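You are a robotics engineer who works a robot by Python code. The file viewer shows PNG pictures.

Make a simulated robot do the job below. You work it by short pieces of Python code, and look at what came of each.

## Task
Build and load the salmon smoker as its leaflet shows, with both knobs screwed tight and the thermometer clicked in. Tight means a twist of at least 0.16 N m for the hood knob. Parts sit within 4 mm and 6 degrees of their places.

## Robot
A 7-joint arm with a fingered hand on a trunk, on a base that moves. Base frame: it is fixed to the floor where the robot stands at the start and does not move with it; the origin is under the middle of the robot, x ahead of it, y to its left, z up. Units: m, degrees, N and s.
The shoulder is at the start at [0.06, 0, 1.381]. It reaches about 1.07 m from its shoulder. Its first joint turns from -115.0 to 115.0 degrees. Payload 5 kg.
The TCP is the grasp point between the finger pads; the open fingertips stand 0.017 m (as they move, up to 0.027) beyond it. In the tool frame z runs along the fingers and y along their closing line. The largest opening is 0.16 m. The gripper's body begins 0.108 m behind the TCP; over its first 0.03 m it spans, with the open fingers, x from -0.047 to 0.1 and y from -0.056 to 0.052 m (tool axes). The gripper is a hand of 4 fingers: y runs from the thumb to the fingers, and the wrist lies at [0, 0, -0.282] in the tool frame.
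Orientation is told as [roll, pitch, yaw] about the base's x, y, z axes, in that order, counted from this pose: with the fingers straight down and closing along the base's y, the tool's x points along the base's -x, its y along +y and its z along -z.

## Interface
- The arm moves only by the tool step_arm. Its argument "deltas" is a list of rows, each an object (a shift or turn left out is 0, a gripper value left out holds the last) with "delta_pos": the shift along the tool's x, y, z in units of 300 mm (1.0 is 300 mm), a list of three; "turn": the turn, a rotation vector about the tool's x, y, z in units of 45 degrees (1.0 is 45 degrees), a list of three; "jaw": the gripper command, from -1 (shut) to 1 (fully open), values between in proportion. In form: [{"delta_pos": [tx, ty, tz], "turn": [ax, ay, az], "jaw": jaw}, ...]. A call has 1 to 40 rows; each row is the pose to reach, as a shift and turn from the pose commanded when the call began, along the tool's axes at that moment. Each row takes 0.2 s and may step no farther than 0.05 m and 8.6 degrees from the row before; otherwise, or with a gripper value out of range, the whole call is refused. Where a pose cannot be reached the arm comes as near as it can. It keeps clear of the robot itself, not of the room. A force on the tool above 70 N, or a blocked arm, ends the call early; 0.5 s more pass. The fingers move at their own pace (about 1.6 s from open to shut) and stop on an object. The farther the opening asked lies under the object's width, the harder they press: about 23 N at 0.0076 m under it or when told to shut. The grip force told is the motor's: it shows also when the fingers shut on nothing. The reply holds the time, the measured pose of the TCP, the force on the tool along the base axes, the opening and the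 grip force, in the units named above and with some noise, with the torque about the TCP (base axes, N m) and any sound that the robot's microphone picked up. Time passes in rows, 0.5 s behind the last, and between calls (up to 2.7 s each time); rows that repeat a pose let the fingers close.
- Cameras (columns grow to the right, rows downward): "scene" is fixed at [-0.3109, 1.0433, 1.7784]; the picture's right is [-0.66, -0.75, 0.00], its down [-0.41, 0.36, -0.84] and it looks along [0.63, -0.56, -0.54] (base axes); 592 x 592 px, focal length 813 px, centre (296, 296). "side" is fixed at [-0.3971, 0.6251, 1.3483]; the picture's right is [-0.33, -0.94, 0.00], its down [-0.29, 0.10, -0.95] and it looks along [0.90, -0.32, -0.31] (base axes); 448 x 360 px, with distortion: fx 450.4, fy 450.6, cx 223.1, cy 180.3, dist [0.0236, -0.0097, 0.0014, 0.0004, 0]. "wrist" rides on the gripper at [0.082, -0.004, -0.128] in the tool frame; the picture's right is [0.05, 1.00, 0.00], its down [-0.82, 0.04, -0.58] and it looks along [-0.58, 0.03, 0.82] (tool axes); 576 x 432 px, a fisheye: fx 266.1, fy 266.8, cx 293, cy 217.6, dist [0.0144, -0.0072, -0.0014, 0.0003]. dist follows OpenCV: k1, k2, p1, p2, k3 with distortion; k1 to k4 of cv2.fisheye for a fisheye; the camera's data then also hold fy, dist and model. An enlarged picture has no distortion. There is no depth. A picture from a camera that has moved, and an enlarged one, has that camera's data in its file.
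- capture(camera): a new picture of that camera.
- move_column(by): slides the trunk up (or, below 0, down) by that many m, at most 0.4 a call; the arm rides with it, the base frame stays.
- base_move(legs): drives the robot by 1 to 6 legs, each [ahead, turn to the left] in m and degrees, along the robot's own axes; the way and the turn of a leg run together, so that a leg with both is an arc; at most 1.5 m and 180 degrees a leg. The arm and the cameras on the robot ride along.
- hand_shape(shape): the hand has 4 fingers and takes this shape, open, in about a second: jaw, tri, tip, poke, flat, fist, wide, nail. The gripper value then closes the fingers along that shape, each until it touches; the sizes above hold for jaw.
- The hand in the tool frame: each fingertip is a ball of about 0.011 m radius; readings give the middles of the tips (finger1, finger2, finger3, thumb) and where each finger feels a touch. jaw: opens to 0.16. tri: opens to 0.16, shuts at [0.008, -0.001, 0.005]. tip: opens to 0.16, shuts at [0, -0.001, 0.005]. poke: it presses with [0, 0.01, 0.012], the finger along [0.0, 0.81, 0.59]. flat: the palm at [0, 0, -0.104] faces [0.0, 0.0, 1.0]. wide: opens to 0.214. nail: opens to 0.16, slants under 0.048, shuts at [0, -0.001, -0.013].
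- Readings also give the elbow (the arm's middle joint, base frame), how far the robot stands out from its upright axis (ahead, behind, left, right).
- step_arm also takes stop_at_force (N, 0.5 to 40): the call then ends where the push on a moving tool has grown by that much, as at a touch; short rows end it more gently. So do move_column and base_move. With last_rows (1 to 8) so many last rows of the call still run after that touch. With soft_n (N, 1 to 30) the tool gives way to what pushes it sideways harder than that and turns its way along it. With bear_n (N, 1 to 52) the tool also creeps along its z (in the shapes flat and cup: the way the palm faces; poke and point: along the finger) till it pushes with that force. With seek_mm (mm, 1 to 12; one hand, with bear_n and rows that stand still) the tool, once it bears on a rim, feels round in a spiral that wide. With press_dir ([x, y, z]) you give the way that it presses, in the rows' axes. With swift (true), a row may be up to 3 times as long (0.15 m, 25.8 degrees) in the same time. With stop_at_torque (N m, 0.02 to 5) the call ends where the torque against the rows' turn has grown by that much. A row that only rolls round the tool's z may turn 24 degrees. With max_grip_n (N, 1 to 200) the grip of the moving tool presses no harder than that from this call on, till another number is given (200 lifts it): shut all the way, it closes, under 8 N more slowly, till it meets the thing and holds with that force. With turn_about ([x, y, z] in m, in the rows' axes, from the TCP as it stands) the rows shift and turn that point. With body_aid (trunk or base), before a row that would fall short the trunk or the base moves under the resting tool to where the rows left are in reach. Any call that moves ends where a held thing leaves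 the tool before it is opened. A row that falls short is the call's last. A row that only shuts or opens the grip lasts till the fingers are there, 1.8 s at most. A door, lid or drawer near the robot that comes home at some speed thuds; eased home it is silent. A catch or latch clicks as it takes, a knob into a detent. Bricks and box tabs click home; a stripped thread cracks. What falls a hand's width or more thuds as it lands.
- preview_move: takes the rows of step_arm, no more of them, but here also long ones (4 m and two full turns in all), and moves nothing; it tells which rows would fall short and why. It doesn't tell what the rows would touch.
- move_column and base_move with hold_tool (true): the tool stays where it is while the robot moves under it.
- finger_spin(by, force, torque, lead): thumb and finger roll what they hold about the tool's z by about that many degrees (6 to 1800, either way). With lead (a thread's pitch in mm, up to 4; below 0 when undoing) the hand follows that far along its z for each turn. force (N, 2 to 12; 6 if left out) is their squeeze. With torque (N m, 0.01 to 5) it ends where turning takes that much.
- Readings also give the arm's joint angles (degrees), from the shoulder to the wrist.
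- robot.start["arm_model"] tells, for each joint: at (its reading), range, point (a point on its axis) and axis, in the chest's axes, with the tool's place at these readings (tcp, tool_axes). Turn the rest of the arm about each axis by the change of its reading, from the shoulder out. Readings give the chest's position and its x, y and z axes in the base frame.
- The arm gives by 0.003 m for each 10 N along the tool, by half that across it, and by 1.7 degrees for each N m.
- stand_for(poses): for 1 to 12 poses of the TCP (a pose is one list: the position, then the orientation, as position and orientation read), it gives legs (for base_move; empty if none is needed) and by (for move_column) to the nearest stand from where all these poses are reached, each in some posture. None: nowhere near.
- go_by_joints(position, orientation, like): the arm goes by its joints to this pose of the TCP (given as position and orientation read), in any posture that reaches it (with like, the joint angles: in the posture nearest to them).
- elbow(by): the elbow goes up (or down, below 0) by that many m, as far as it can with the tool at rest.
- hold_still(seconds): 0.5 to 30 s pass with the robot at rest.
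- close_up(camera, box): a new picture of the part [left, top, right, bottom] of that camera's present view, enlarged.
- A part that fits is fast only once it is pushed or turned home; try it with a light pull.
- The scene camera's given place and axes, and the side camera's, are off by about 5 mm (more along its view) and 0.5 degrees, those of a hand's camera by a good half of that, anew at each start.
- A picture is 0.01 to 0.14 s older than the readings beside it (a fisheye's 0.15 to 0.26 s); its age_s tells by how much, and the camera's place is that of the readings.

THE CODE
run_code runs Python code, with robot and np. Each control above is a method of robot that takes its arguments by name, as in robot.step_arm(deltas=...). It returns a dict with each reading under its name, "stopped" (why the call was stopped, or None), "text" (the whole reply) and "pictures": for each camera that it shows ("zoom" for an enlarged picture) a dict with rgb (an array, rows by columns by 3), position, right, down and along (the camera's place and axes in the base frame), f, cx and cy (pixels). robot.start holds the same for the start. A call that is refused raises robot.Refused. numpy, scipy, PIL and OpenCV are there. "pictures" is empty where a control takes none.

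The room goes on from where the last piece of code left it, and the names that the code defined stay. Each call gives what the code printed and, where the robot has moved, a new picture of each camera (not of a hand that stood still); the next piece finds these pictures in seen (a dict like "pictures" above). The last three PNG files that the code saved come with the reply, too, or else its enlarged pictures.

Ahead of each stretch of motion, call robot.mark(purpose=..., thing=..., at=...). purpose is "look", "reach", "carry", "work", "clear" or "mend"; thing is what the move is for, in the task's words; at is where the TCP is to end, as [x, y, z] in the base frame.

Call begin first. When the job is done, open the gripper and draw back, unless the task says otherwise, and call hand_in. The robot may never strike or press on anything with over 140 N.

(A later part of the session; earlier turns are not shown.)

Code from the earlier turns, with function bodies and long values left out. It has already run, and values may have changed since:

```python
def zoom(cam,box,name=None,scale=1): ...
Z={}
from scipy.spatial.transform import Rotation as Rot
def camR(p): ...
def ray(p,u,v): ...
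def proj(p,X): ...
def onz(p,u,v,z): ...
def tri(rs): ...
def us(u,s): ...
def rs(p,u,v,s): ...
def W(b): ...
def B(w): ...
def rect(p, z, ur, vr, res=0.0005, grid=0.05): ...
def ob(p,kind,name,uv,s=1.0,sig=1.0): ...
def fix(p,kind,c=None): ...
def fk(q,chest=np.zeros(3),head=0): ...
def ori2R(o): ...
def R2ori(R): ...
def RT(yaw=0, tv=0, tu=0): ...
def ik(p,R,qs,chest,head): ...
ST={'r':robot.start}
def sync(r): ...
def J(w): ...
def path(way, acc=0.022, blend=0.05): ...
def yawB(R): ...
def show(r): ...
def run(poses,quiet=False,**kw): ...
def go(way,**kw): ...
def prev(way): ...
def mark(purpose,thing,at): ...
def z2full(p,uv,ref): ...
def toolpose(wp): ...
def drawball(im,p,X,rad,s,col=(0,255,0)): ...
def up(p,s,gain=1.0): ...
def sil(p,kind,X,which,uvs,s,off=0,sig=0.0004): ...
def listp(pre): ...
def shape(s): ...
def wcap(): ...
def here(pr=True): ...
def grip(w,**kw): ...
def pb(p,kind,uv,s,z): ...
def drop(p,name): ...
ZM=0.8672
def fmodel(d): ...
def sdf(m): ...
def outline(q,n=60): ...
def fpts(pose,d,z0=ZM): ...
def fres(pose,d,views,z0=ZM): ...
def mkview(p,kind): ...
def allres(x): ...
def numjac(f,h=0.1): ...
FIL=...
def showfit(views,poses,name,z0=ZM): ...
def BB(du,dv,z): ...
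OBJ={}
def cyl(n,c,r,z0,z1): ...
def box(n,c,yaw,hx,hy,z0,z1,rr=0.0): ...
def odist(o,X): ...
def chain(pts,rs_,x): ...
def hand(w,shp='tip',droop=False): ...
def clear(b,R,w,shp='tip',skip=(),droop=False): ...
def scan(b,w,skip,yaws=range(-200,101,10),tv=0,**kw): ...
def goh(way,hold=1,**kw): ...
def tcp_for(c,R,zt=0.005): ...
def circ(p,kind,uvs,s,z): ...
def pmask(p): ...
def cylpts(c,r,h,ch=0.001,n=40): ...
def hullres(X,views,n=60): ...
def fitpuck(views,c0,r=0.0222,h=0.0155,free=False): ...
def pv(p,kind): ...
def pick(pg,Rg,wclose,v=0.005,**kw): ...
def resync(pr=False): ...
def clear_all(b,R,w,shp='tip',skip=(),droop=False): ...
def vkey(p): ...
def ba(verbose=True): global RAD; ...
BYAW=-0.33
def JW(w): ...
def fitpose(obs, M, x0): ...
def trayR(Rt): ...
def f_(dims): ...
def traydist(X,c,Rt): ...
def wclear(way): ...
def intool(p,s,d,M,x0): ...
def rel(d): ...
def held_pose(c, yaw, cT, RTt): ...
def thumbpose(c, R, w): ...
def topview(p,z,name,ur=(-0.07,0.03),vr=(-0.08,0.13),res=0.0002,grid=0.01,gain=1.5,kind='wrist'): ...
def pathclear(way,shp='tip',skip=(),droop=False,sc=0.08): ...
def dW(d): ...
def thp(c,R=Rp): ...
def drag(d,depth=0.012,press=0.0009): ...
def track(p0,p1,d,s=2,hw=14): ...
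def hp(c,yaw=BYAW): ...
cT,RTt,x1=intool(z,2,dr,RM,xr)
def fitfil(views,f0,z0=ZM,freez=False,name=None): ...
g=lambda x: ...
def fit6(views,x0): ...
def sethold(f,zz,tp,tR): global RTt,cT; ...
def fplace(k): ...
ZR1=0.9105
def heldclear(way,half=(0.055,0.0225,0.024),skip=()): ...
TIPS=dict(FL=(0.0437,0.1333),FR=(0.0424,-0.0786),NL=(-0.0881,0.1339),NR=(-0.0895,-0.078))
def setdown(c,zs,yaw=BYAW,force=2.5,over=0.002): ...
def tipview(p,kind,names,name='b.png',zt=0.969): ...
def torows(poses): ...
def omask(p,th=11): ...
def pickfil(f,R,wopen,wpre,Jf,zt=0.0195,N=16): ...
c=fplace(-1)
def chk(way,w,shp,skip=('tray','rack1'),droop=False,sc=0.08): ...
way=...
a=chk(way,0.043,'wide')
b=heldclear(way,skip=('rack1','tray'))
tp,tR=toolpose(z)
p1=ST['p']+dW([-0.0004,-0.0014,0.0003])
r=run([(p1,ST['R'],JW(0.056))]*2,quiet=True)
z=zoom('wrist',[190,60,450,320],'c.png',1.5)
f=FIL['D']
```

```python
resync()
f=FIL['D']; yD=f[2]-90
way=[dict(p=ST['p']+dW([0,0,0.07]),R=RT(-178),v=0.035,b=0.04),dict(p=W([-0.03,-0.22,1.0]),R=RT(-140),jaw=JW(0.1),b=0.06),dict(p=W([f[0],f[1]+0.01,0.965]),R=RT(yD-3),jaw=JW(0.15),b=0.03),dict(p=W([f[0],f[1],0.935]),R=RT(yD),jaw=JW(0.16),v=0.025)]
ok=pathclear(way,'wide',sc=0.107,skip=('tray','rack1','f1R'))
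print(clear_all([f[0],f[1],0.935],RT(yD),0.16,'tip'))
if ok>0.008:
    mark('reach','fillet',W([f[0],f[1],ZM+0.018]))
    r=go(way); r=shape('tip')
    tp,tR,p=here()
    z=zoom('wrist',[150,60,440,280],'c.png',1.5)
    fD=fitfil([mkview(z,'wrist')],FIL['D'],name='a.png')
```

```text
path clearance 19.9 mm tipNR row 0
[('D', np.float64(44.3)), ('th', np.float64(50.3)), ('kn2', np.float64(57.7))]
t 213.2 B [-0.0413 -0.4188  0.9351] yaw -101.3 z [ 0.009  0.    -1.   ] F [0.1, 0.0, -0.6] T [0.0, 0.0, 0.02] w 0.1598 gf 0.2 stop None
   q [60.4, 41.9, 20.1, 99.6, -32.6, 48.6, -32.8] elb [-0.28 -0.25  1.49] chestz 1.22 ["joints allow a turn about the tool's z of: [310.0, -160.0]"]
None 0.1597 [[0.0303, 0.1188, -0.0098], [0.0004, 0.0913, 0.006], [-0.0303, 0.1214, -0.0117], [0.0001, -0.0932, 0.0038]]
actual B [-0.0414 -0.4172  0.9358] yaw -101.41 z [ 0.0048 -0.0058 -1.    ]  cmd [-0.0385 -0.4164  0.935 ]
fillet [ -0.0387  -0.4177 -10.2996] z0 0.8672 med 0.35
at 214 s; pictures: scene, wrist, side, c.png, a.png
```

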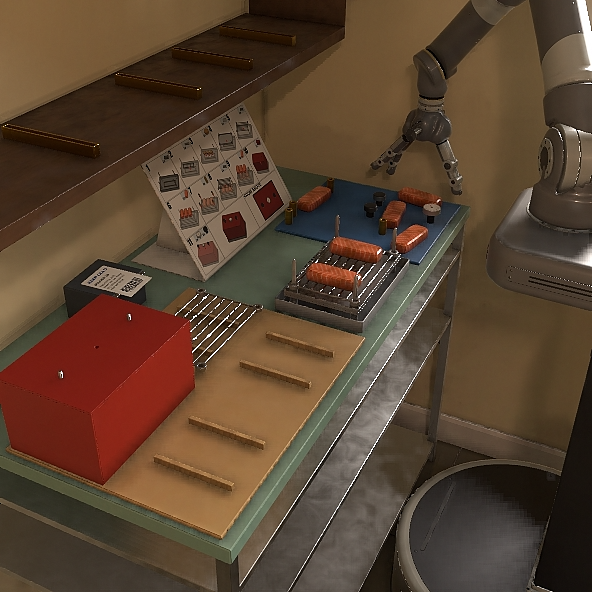

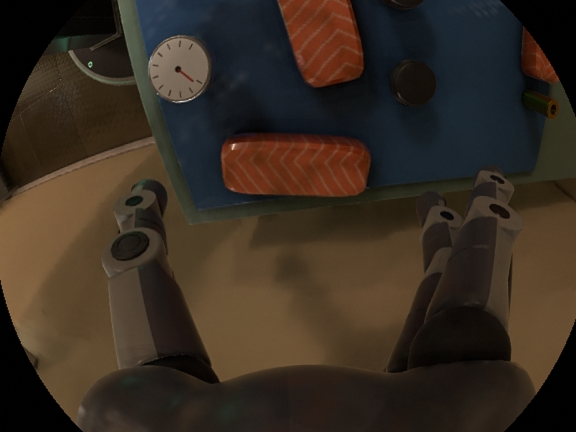

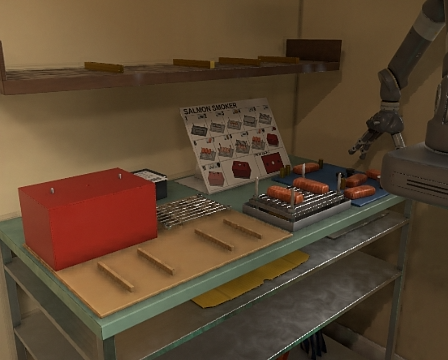

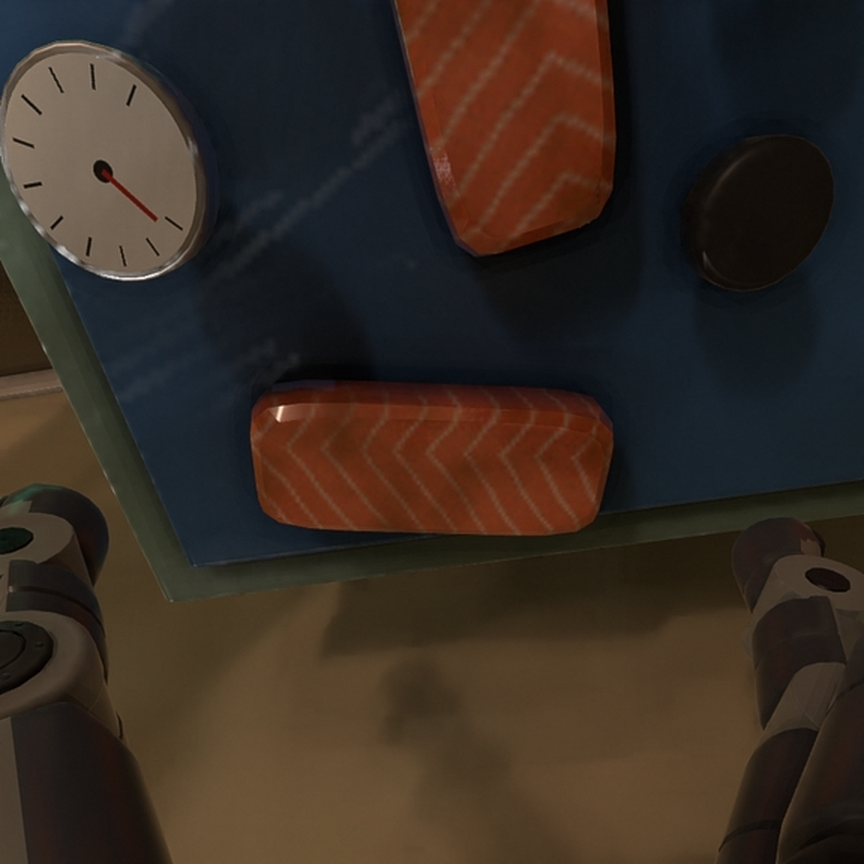

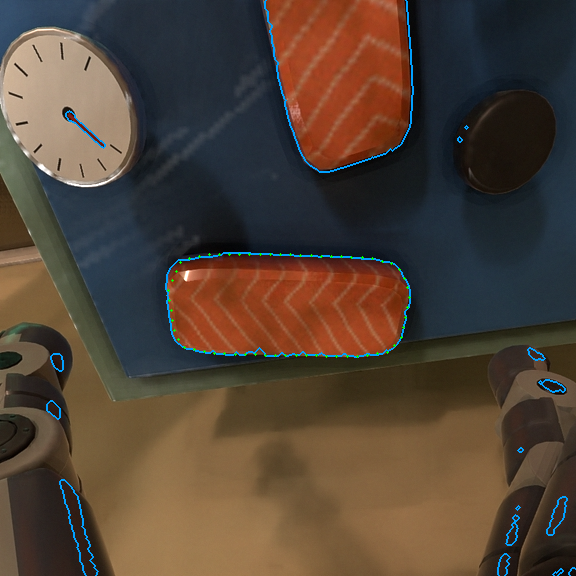

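```python
Z['fD']=z
print('th',pb(z,'wrist',(102,170),1.5,0.9063),pb(z,'wrist',(157,219),1.5,0.9063),'kn2',pb(z,'wrist',(763,212),1.5,0.895))
r=pickfil(fD,RT(fD[2]-90),0.122,0.113,J,zt=0.018)
tp,tR,p=here()
z=zoom('wrist',[150,80,440,300],'c.png',1.5)
f=fitfil([mkview(z,'wrist')],fD,name='a.png'); sethold(f,ZM,tp,tR)
```

```text
th [-0.0968 -0.3291  0.9063] [-0.089  -0.3394  0.9063] kn2 [ 0.048  -0.3602  0.895 ]
t 216.8 B [-0.0385 -0.4165  0.8866] yaw -100.1 z [-0.001  0.002 -1.   ] F [-0.1, -0.8, 0.7] T [0.02, 0.0, -0.02] w 0.1225 gf 0.0 stop None
   q [58.6, 47.3, 18.3, 98.2, -33.4, 44.5, -31.2] elb [-0.26 -0.27  1.46] chestz 1.22 ["joints allow a turn about the tool's z of: [290.0, -160.0]"]
actual B [-0.0377 -0.4154  0.8869] yaw -99.99 z [-0.004   0.0019 -1.    ]  cmd [-0.0387 -0.4177  0.8852]
None
t 218.5 B [-0.0386 -0.4164  0.8867] yaw -100.1 z [ 0.  0. -1.] F [0.7, -0.4, 0.9] T [-0.01, -0.09, 0.0] w 0.1037 gf 16.2 stop None
   q [58.7, 47.2, 18.3, 98.4, -33.3, 44.2, -31.2] elb [-0.27 -0.27  1.45] chestz 1.22 ['mean force: [0.31, 0.1, 1.68]', 'touch: [-, [-0.0005, 0.0553, 0.0071], -, [0.0007, -0.0546, 0.0045]]', "joints allow a turn about the tool's z of: [290.0, -160.0]"]
[[0.0295, 0.1032, -0.0002], [-0.0008, 0.0616, 0.0067], [-0.0302, 0.1035, 0.0005], [0.0003, -0.0649, 0.0036]] [None, [-0.0005, 0.0553, 0.0071], None, [0.0007, -0.0546, 0.0045]]
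actual B [-0.0382 -0.4161  0.8867] yaw -100.08 z [-0.0007  0.0006 -1.    ]  cmd [-0.0387 -0.4177  0.8852]
fillet [ -0.0382  -0.4168 -10.3971] z0 0.8672 med 0.30
in tool [-0.0006  0.0001  0.0195]
at 219 s; pictures: scene, wrist, side, c.png, a.png
```

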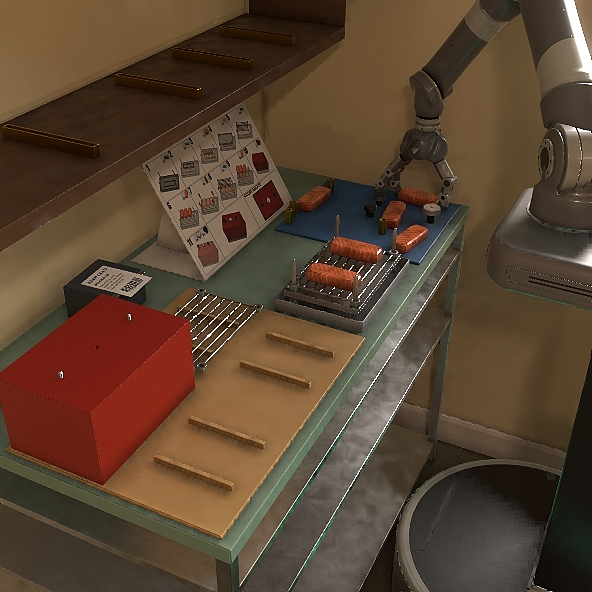

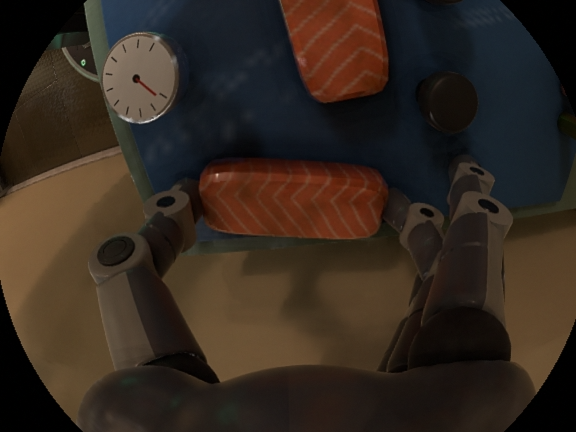

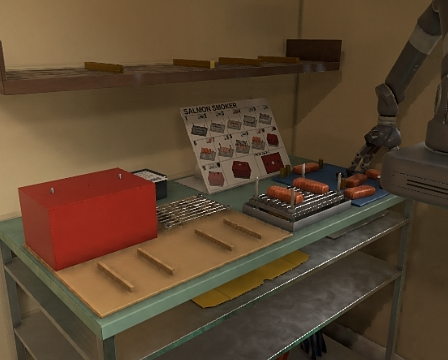

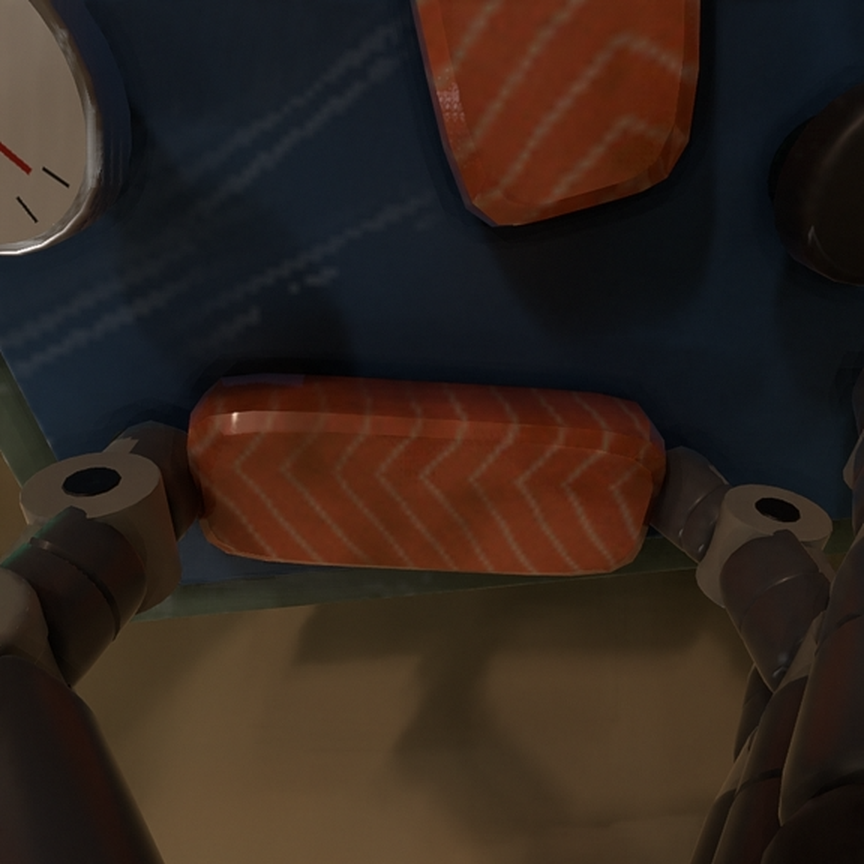

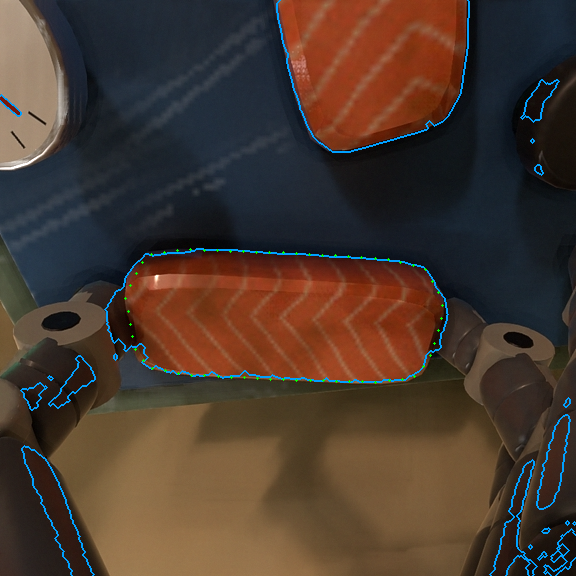

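```python
del OBJ['D']
c=fplace(0)
mark('carry','fillet',W([*c,ZR1+0.02]))
r=goh([dict(p=ST['p']+dW([0,0,0.008]),v=0.004)],2); print(r['fingertips'],r.get('touch'))
tp,tR,p=here()
z2=zoom('wrist',[150,80,440,300],'c.png',1.5)
f2,zz=fitfil([mkview(z2,'wrist')],fD,ZM+0.008,freez=True); print(tR.T@(W([f2[0],f2[1],zz])-tp))
```

```text
t 219.7 B [-0.0374 -0.4177  0.8941] yaw -100.1 z [-0.003  0.001 -1.   ] F [-0.3, -0.3, 0.1] T [0.03, -0.01, -0.03] w 0.1144 gf 16.3 stop None
   q [58.8, 46.5, 18.5, 98.2, -33.3, 45.4, -31.8] elb [-0.27 -0.27  1.46] chestz 1.22 ['mean force: [-0.25, -0.04, -0.29]', 'touch: [-, [0.0006, 0.0558, 0.0072], -, [0.0012, -0.0549, 0.0041]]', "joints allow a turn about the tool's z of: [290.0, -160.0]"]
[[0.0299, 0.0942, 0.0053], [-0.0008, 0.0616, 0.0067], [-0.0301, 0.094, 0.005], [0.0003, -0.0649, 0.0036]] [None, [0.0006, 0.0558, 0.0072], None, [0.0012, -0.0549, 0.0041]]
actual B [-0.038  -0.4177  0.8937] yaw -100.05 z [-0.0042  0.     -1.    ]  cmd [-0.0387 -0.4177  0.8932]
fillet [ -0.039   -0.4169 -10.7284] z0 0.8763 med 0.40
[ 0.0005 -0.001   0.0174]
at 220 s; pictures: scene, wrist, side, c.png
```

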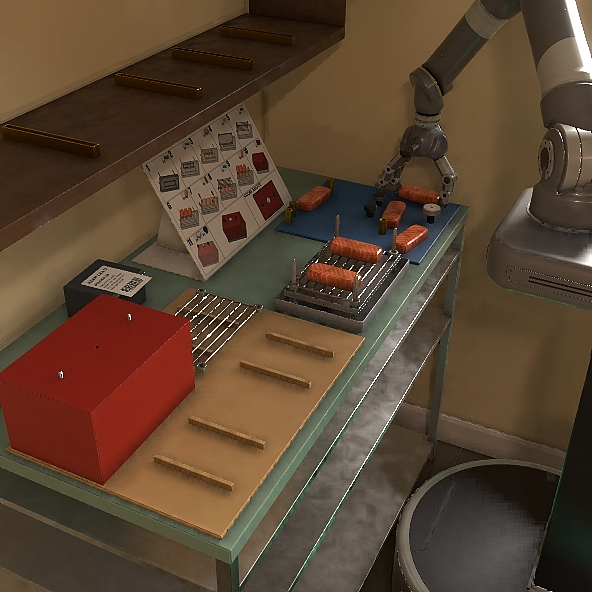

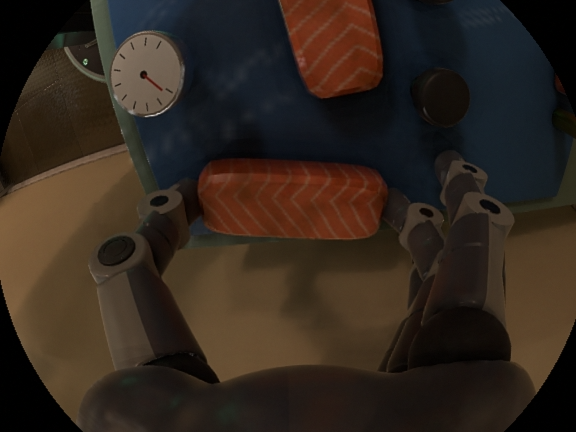

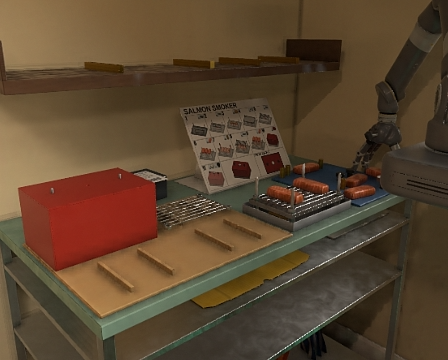

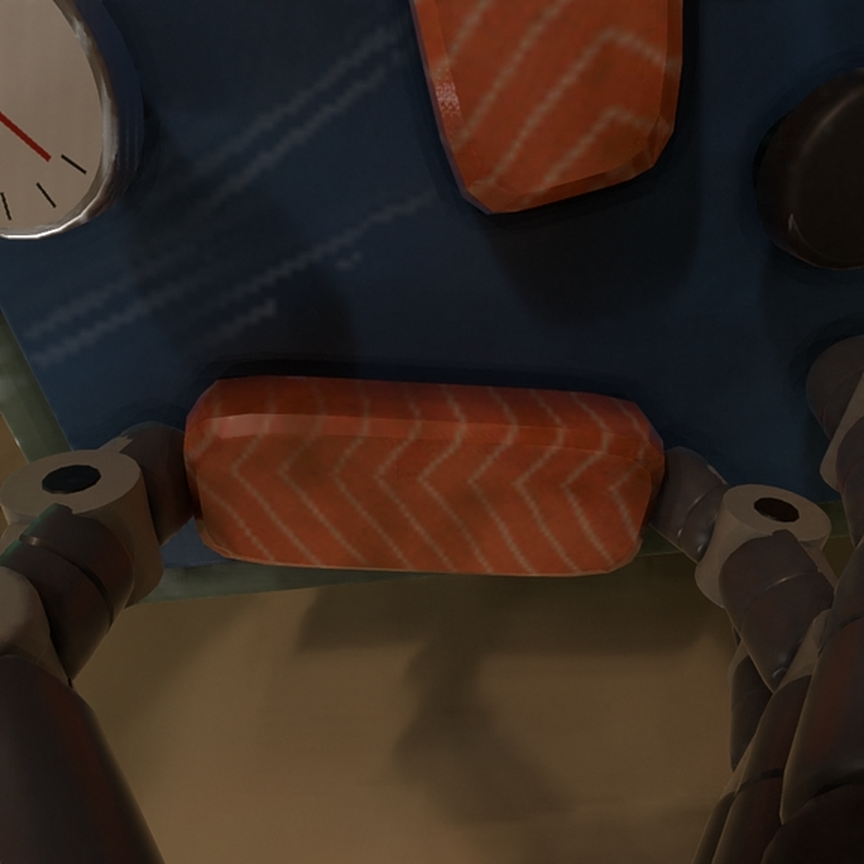

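```python
cT=cT+np.array([0,-0.0005,0])
way=[dict(**hp([-0.038,-0.41,0.96],-10),v=0.035,b=0.05),dict(**hp([c[0],c[1]-0.16,0.995],-3),b=0.05),dict(**hp([c[0],c[1]-0.002,0.992]),b=0.04),dict(**hp([*c,ZR1+0.012]),v=0.03)]
a=chk(way,0.108,'tip',droop=True); b=heldclear(way,skip=('rack1','tray'))
if min(a,b)>0.008:
    r=goh(way,1); print(r.get('touch'))
    tp,tR,p=here()
    z=zoom('wrist',[130,40,460,320],'c.png',1.5)
    f,zz=fitfil([mkview(z,'wrist')],[*c,0],ZR1+0.012,freez=True); print('target',c, 'pred',B(tp+tR@cT))
    f=fitfil([mkview(z,'wrist')],[*c,0],B(tp+tR@cT)[2])
    print(fitfil([mkview(z,'wrist')],[*fplace(1),0],ZR1+0.0005),fplace(1))
    zw=zoom('wrist',[60,0,520,345]); tipview(zw,'wrist',['FL','NL','FR','NR'])
```

```text
path clearance 24.6 mm kn2 row 0
held clearance [('f1R', np.float64(15.5)), ('f1L', np.float64(15.6)), ('tipNR', np.float64(25.5)), ('tipFR', np.float64(25.6))]
t 223.4 B [-0.0224  0.0282  0.9415] yaw -90.0 z [ 0.002  0.002 -1.   ] F [0.3, -0.6, -0.9] T [0.03, -0.01, -0.02] w 0.1144 gf 16.3 stop None
   q [20.0, 27.6, 29.2, 128.4, -35.6, 34.5, 19.9] elb [-0.23 -0.07  1.55] chestz 1.2203 ['touch: [-, [0.0, 0.0555, 0.0069], -, [-0.0006, -0.0559, 0.0043]]', "joints allow a turn about the tool's z of: [270.0, -210.0]"]
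[None, [0.0, 0.0555, 0.0069], None, [-0.0006, -0.0559, 0.0043]]
actual B [-0.023   0.0274  0.943 ] yaw -90.00 z [-0.0008 -0.0008 -1.    ]  cmd [-0.0225  0.0282  0.942 ]
fillet [-0.0235  0.028   0.0409] z0 0.9265 med 0.75
target [-0.0229  0.0276] pred [-0.0234  0.0268  0.9235]
fillet [-0.0227  0.0267  0.2195] z0 0.9235 med 1.06
fillet [-0.0224  0.0868 -0.2701] z0 0.9110 med 0.54
[-0.0224  0.0868 -0.2701] [-0.0225  0.0882]
at 223 s; pictures: scene, wrist, side, c.png, b.png
```

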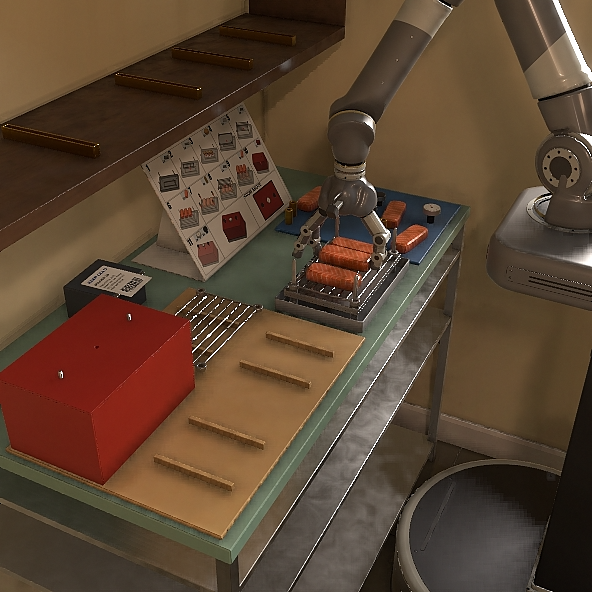

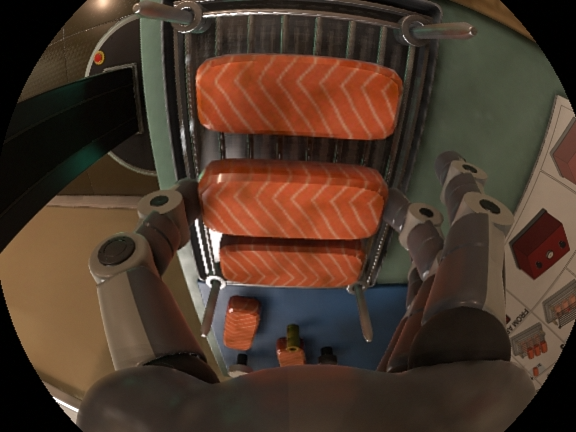

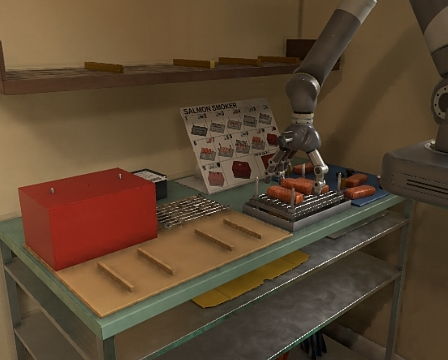

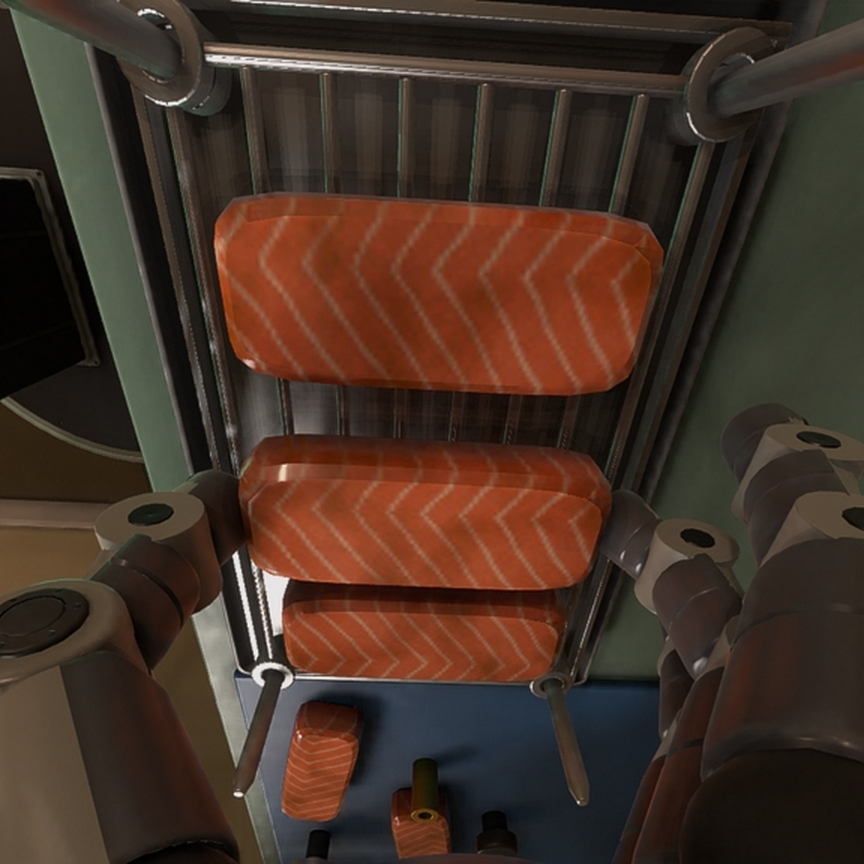

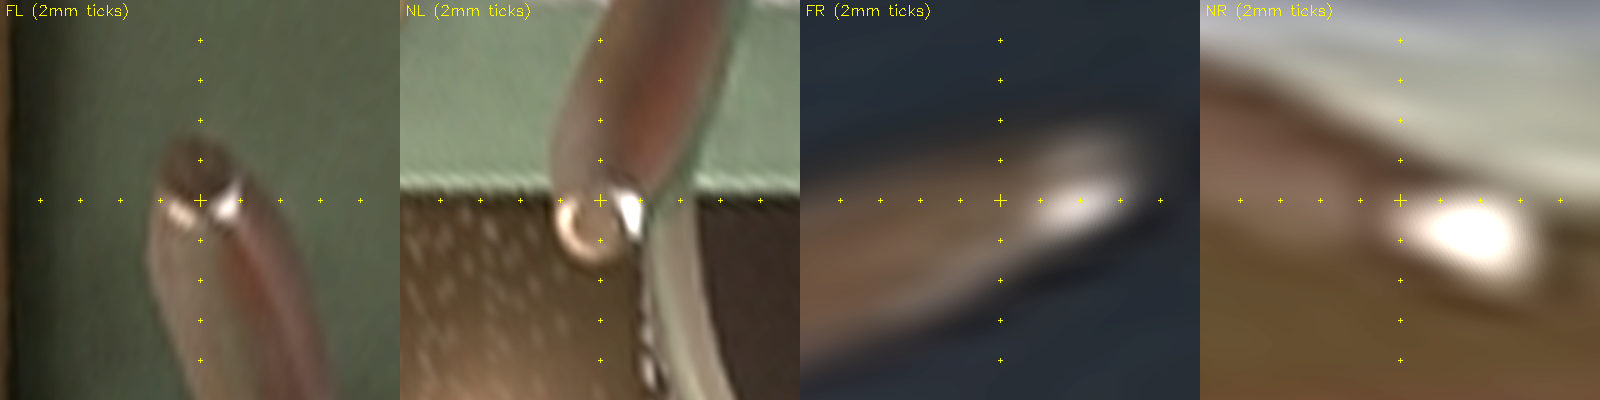

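```python
r=setdown(c+[0,0.0002],ZR1+0.0005)
mark('clear','fillet',ST['p']+dW([0,0,0.07]))
r=run([(ST['p'],ST['R'],J(0.122))]*2); print(r.get('touch'),r['fingertips'])
z=zoom('wrist',[130,40,460,320],'c.png',1.5)
zw=zoom('wrist',[60,0,520,345]); tipview(zw,'wrist',['FL','NL'])
topview(z,ZR1+0.024,'a.png',(-0.1,0.055),(-0.09,0.145),0.00022)
print(fitfil([mkview(z,'wrist')],[*fplace(1),0],ZR1+0.0005),fitfil([mkview(z,'wrist')],[*fplace(0),0],ZR1+0.0005))
```

```text
t 225.1 B [-0.0227  0.0295  0.9306] yaw -90.0 z [ 0.003  0.002 -1.   ] F [-0.5, -0.4, 0.2] T [0.05, -0.11, 0.0] w 0.1138 gf 16.2 stop stopped in row 5: the force on the tool changed by as much as was asked; the commanded pose now lies on the row's line, as far along as the tool got
   q [18.5, 29.0, 27.7, 128.5, -36.6, 32.6, 22.0] elb [-0.22 -0.07  1.54] chestz 1.2203 ['touch: [-, [0.0003, 0.0556, 0.0073], -, [0.0006, -0.0551, 0.0036]]', "joints allow a turn about the tool's z of: [270.0, -210.0]", "stopped in row 5: the force on the tool changed by as much as was asked; the commanded pose now lies on the row's line, as far along as the tool got"]
held at [-0.0227  0.0286  0.9107] [None, [0.0003, 0.0556, 0.0073], None, [0.0006, -0.0551, 0.0036]]
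t 226.4 B [-0.0226  0.0295  0.9306] yaw -90.0 z [ 0.002  0.002 -1.   ] F [-0.1, -0.5, 0.7] T [-0.02, 0.02, 0.01] w 0.1282 gf 0.0 stop None
   q [18.5, 29.1, 27.7, 128.4, -36.6, 32.8, 21.8] elb [-0.22 -0.07  1.54] chestz 1.2203 ['mean force: [-0.44, -0.1, -0.13]', "joints allow a turn about the tool's z of: [270.0, -210.0]"]
None [[0.0302, 0.1186, -0.0079], [-0.0007, 0.0721, 0.0066], [-0.0294, 0.1199, -0.0095], [0.0001, -0.0723, 0.0042]]
fillet [-0.0229  0.087  -0.1478] z0 0.9110 med 0.68
fillet [-0.0225  0.0292  0.331 ] z0 0.9110 med 2.14
[-0.0229  0.087  -0.1478] [-0.0225  0.0292  0.331 ]
at 226 s; pictures: scene, wrist, side, c.png, b.png, a.png
```

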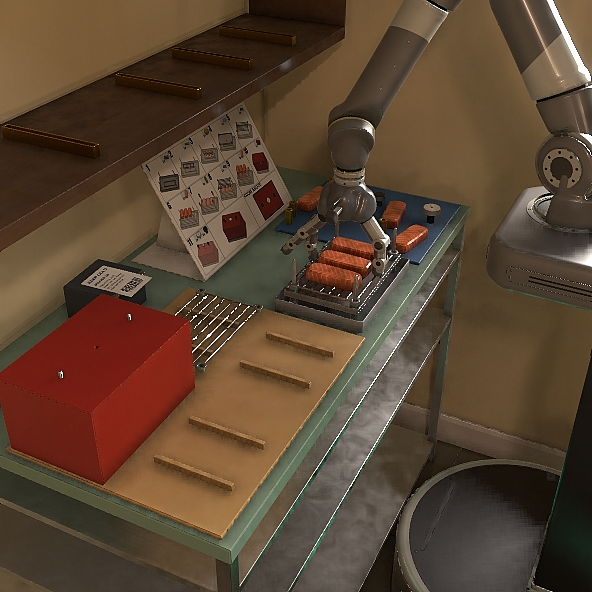

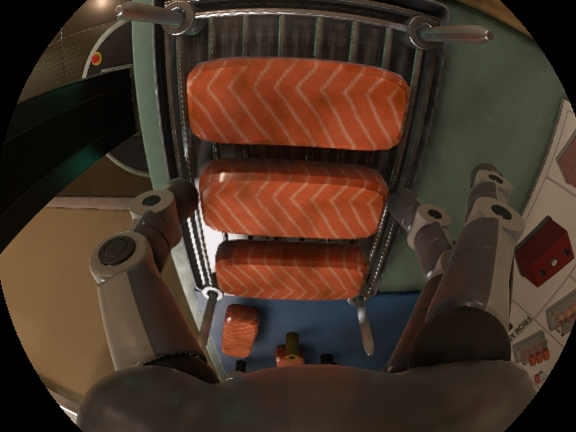

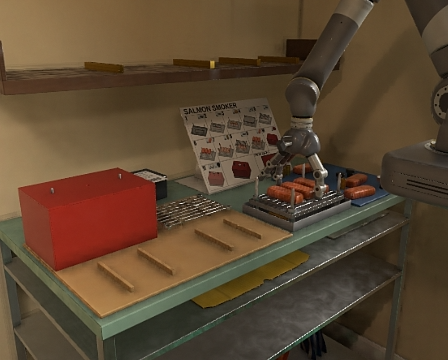

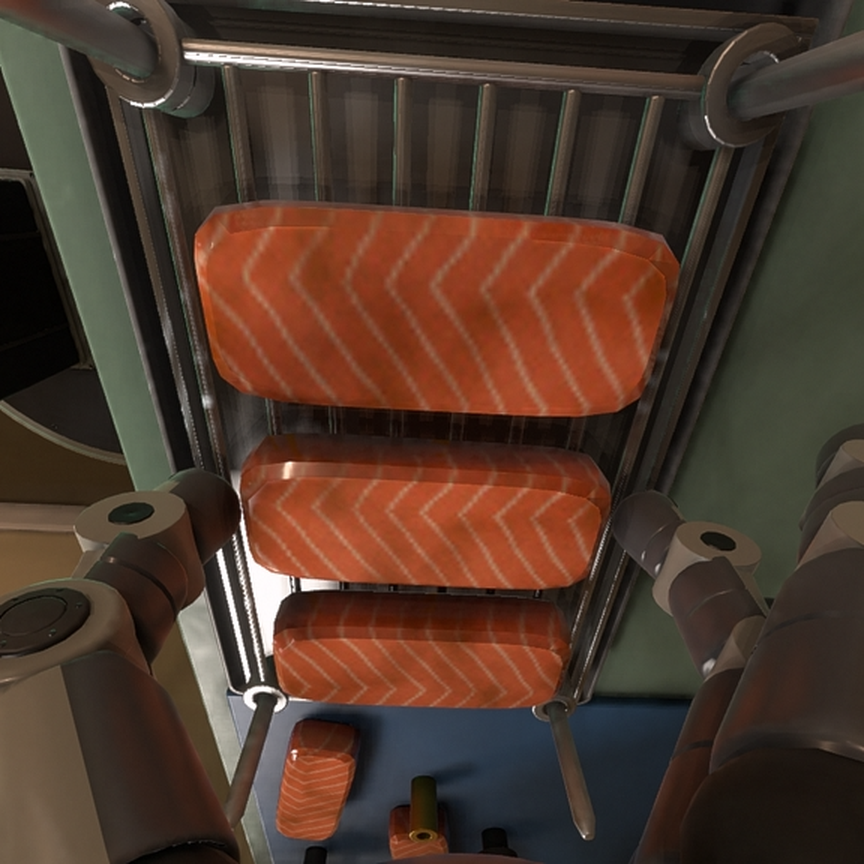

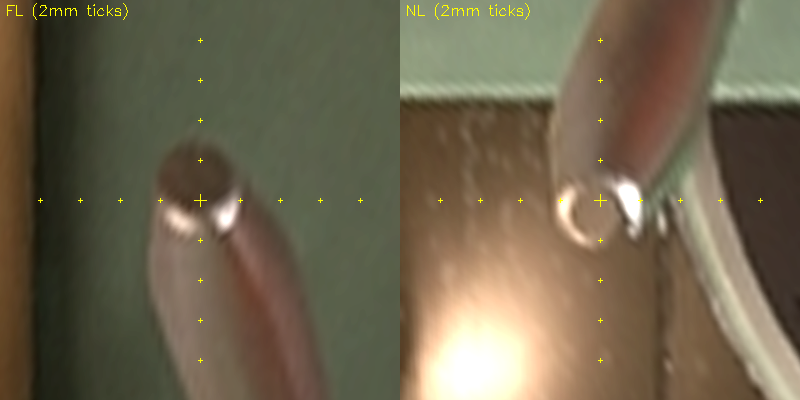

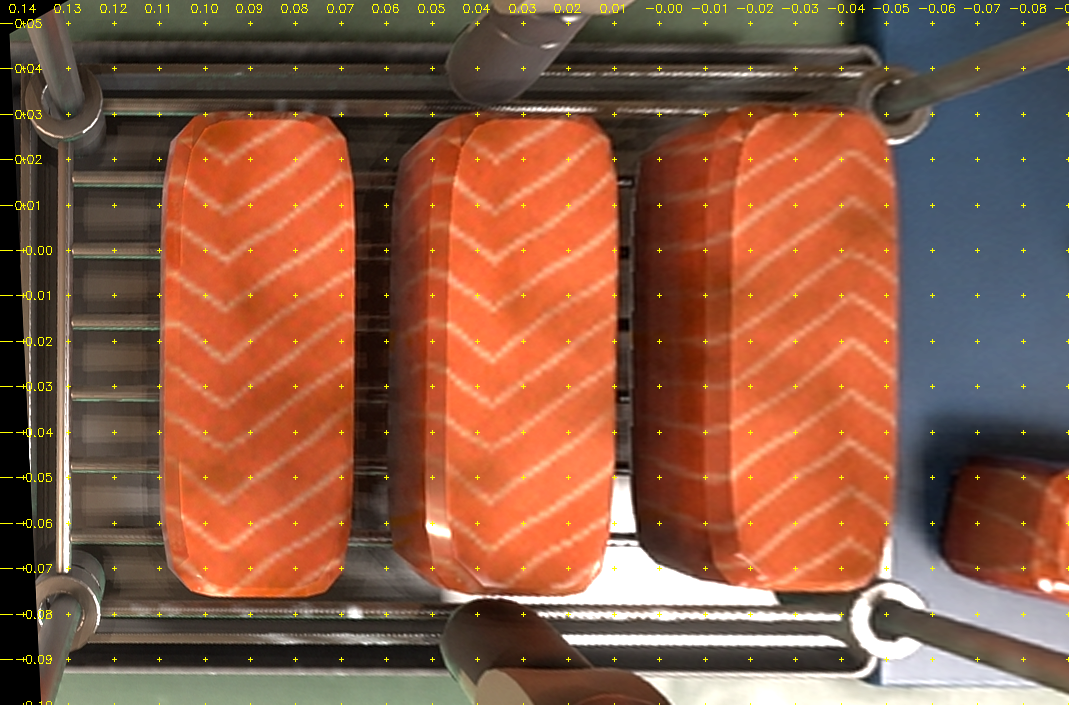

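```python
box('f1M',fplace(0),BYAW,0.055,0.0225,ZR1,ZR1+0.024,0.008)
print({k:v for k,v in OBJ.items() if k in('sp3','F','tipFL','th','kn1')})
SP=dict(sp1=(0.2065,-0.1714),sp2=(0.215,-0.2114),sp3=(0.1858,-0.373),sp4=(-0.012,-0.223))
def RY(yaw,phi): return RT(yaw)@Rot.from_euler('y',phi,degrees=True).as_matrix()
def spclear(c,zc,R,skip,w=0.026):
    b=B(tcp_for([c[0],c[1],zc],R,0.005))
    return min(clear(b,R,w,'tip',skip),clear(b,R,0.016,'tip',skip,droop=True))
for n,gone in [('sp4',()),('sp3',('sp4',)),('sp1',('sp4','sp3')),('sp2',('sp4','sp3','sp1'))]:
    res=[]
    for y in range(-220,121,10):
        for ph in (-25,-20,-15,-10,0,10,15,20,25):
            R=RY(y,ph); d,k=spclear(SP[n],0.8945,R,(n,)+gone)
            res.append((round(d*1000,1),k,y,ph))
    res.sort(key=lambda t:-t[0]); print(n,res[:14])
```

```text
{'kn1': ('c', array([ 0.0454, -0.2918]), 0.0165, 0.8672, 0.8954), 'sp3': ('c', array([ 0.1865, -0.3729]), 0.008, 0.8672, 0.9027), 'th': ('c', array([-0.095 , -0.3285]), 0.0205, 0.8672, 0.9064), 'F': ('b', array([ 0.1992, -0.3007]), np.float64(-96.47063722800046), 0.054, 0.0213, 0.8672, 0.8905, 0.004), 'tipFL': ('c', array([0.045 , 0.1329]), 0.004, 0.86, 0.969)}
sp4 [(np.float64(15.8), 'B', -80, 0), (np.float64(15.8), 'C', -80, 10), (np.float64(15.7), 'C', -80, 15), (np.float64(15.5), 'C', -80, 20), (np.float64(15.1), 'B', -80, -10), (np.float64(14.9), 'C', -80, 25), (np.float64(14.7), 'B', -90, 15), (np.float64(14.7), 'B', -90, 20), (np.float64(14.7), 'B', -90, 25), (np.float64(14.7), 'B', -80, -15), (np.float64(14.6), 'B', -90, 10), (np.float64(14.4), 'B', -90, 0), (np.float64(14.2), 'B', -80, -20), (np.float64(14.1), 'B', -90, -10)]
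sp3 [(np.float64(9.1), 'F', 80, 20), (np.float64(9.0), 'F', -100, 20), (np.float64(8.9), 'F', -100, 15), (np.float64(8.8), 'F', -100, 10), (np.float64(8.6), 'shelf', 80, 15), (np.float64(8.5), 'kn1', 80, 25), (np.float64(8.3), 'F', -100, -15), (np.float64(8.2), 'F', -100, -20), (np.float64(8.1), 'F', -100, -25), (np.float64(7.9), 'F', -90, -20), (np.float64(7.9), 'F', -90, -15), (np.float64(7.7), 'F', -90, -25), (np.float64(7.5), 'kn2', 80, -10), (np.float64(7.4), 'F', -90, 15)]
sp1 [(np.float64(20.5), 'leaflet', 120, 20), (np.float64(20.5), 'leaflet', 120, 25), (np.float64(18.6), 'shelf', 120, 15), (np.float64(16.9), 'leaflet', 110, 25), (np.float64(16.5), 'leaflet', 110, 20), (np.float64(14.1), 'sp2', -220, 20), (np.float64(14.0), 'sp2', -220, 25), (np.float64(13.1), 'shelf', 110, 15), (np.float64(11.9), 'F', -220, 15), (np.float64(11.5), 'sp2', 70, -15), (np.float64(11.0), 'leaflet', 80, -20), (np.float64(11.0), 'leaflet', 100, 20), (np.float64(10.8), 'leaflet', 80, -25), (np.float64(10.8), 'leaflet', 100, 25)]
sp2 [(np.float64(13.1), 'leaflet', 60, -25), (np.float64(13.1), 'leaflet', 60, -20), (np.float64(13.1), 'leaflet', 60, -15), (np.float64(13.1), 'F', 120, 15), (np.float64(13.0), 'F', 120, 20), (np.float64(13.0), 'F', 120, 25), (np.float64(12.4), 'F', 50, -15), (np.float64(11.9), 'F', 50, -20), (np.float64(11.3), 'F', 50, -25), (np.float64(9.5), 'leaflet', 70, -25), (np.float64(9.5), 'leaflet', 110, 25), (np.float64(9.1), 'leaflet', 70, -20), (np.float64(9.1), 'leaflet', 110, 20), (np.float64(8.5), 'F', 40, -10)]
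at 226 s; pictures: none, as the robot has not moved
```

```python
for n in TIPS:
    for ph in (0,-20,20):
        res=sorted([(round(spclear(TIPS[n],0.9405,RY(y,ph),('tip'+n,),0.028)[0]*1000,1),y) for y in range(-330,30,15)],reverse=True); print(n,ph,[(float(a),b) for a,b in res[:7]])
resync()
Rs=RY(-86,0); s=SP['sp4']
way=[dict(p=ST['p']+dW([0,0,0.07]),v=0.035,b=0.04),dict(p=W([s[0],s[1]+0.04,1.0]),R=Rs,jaw=J(0.04),b=0.04),dict(p=W([*s,0.93]),jaw=J(0.028),v=0.025)]
ok=pathclear(way,'tip',skip=('tray','rack1','f1M'))
if ok>0.008:
    mark('reach','spacer',W([*s,0.90]))
    r=goh(way,2); print(r['fingertips'])
    tp,tR,p=here()
    z=zoom('wrist',[220,110,370,260],'c.png',1.5)
    zs=zoom('scene',[260,195,420,355],'b.png',2)
```

```text
FL 0 [(20.4, -135), (19.7, -315), (19.1, -300), (19.0, -120), (18.1, -105), (16.3, -150), (14.8, -330)]
FL -20 [(20.4, -135), (19.3, -315), (19.0, -120), (18.1, -105), (16.0, -150), (14.4, -330), (13.9, -90)]
FL 20 [(20.2, -135), (20.0, -315), (19.1, -300), (18.9, -120), (18.0, -105), (16.6, -150), (15.2, -330)]
FR 0 [(20.3, -45), (19.3, -225), (19.1, -240), (19.0, -60), (18.1, -75), (15.9, -30), (14.5, -210)]
FR -20 [(20.2, -45), (19.7, -225), (19.1, -240), (18.9, -60), (18.0, -75), (16.3, -30), (14.8, -210)]
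FR 20 [(20.0, -45), (19.0, -60), (18.9, -225), (18.1, -75), (15.6, -30), (14.1, -210), (13.9, -90)]
NL 0 [(20.3, -225), (19.3, -45), (19.1, -60), (19.0, -240), (18.1, -255), (15.9, -210), (14.4, -30)]
NL -20 [(20.2, -225), (19.6, -45), (19.1, -60), (18.9, -240), (18.0, -255), (16.2, -210), (14.8, -30)]
NL 20 [(20.0, -225), (19.1, -240), (18.9, -45), (18.1, -255), (15.6, -210), (14.0, -30), (14.0, -270)]
NR 0 [(20.4, -315), (19.7, -135), (19.1, -120), (19.0, -300), (18.1, -285), (16.3, -330), (14.8, -150)]
NR -20 [(20.4, -315), (19.3, -135), (19.0, -300), (18.0, -285), (16.0, -330), (14.4, -150), (13.8, -270)]
NR 20 [(20.2, -315), (20.0, -135), (19.1, -120), (18.8, -300), (18.0, -285), (16.6, -330), (15.2, -150)]
path clearance 16.6 mm sp4 row 10
t 229.6 B [-0.0123 -0.224   0.9302] yaw -85.6 z [-0.005  0.003 -1.   ] F [-0.1, -0.4, -0.2] T [0.03, 0.0, -0.04] w 0.0269 gf 0.0 stop None
   q [47.1, 34.1, 24.9, 117.5, -35.2, 39.3, -20.5] elb [-0.26 -0.18  1.52] chestz 1.2204 ['mean force: [0.26, 0.24, -0.1]', "joints allow a turn about the tool's z of: [310.0, -170.0]"]
[[0.0304, 0.1208, -0.012], [-0.0003, 0.0237, 0.0061], [-0.0296, 0.1172, -0.0076], [0.0002, -0.0259, 0.0038]]
actual B [-0.0128 -0.2236  0.9309] yaw -85.57 z [-0.0053  0.0009 -1.    ]  cmd [-0.012 -0.223  0.93 ]
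at 230 s; pictures: scene, wrist, side, c.png, b.png
```

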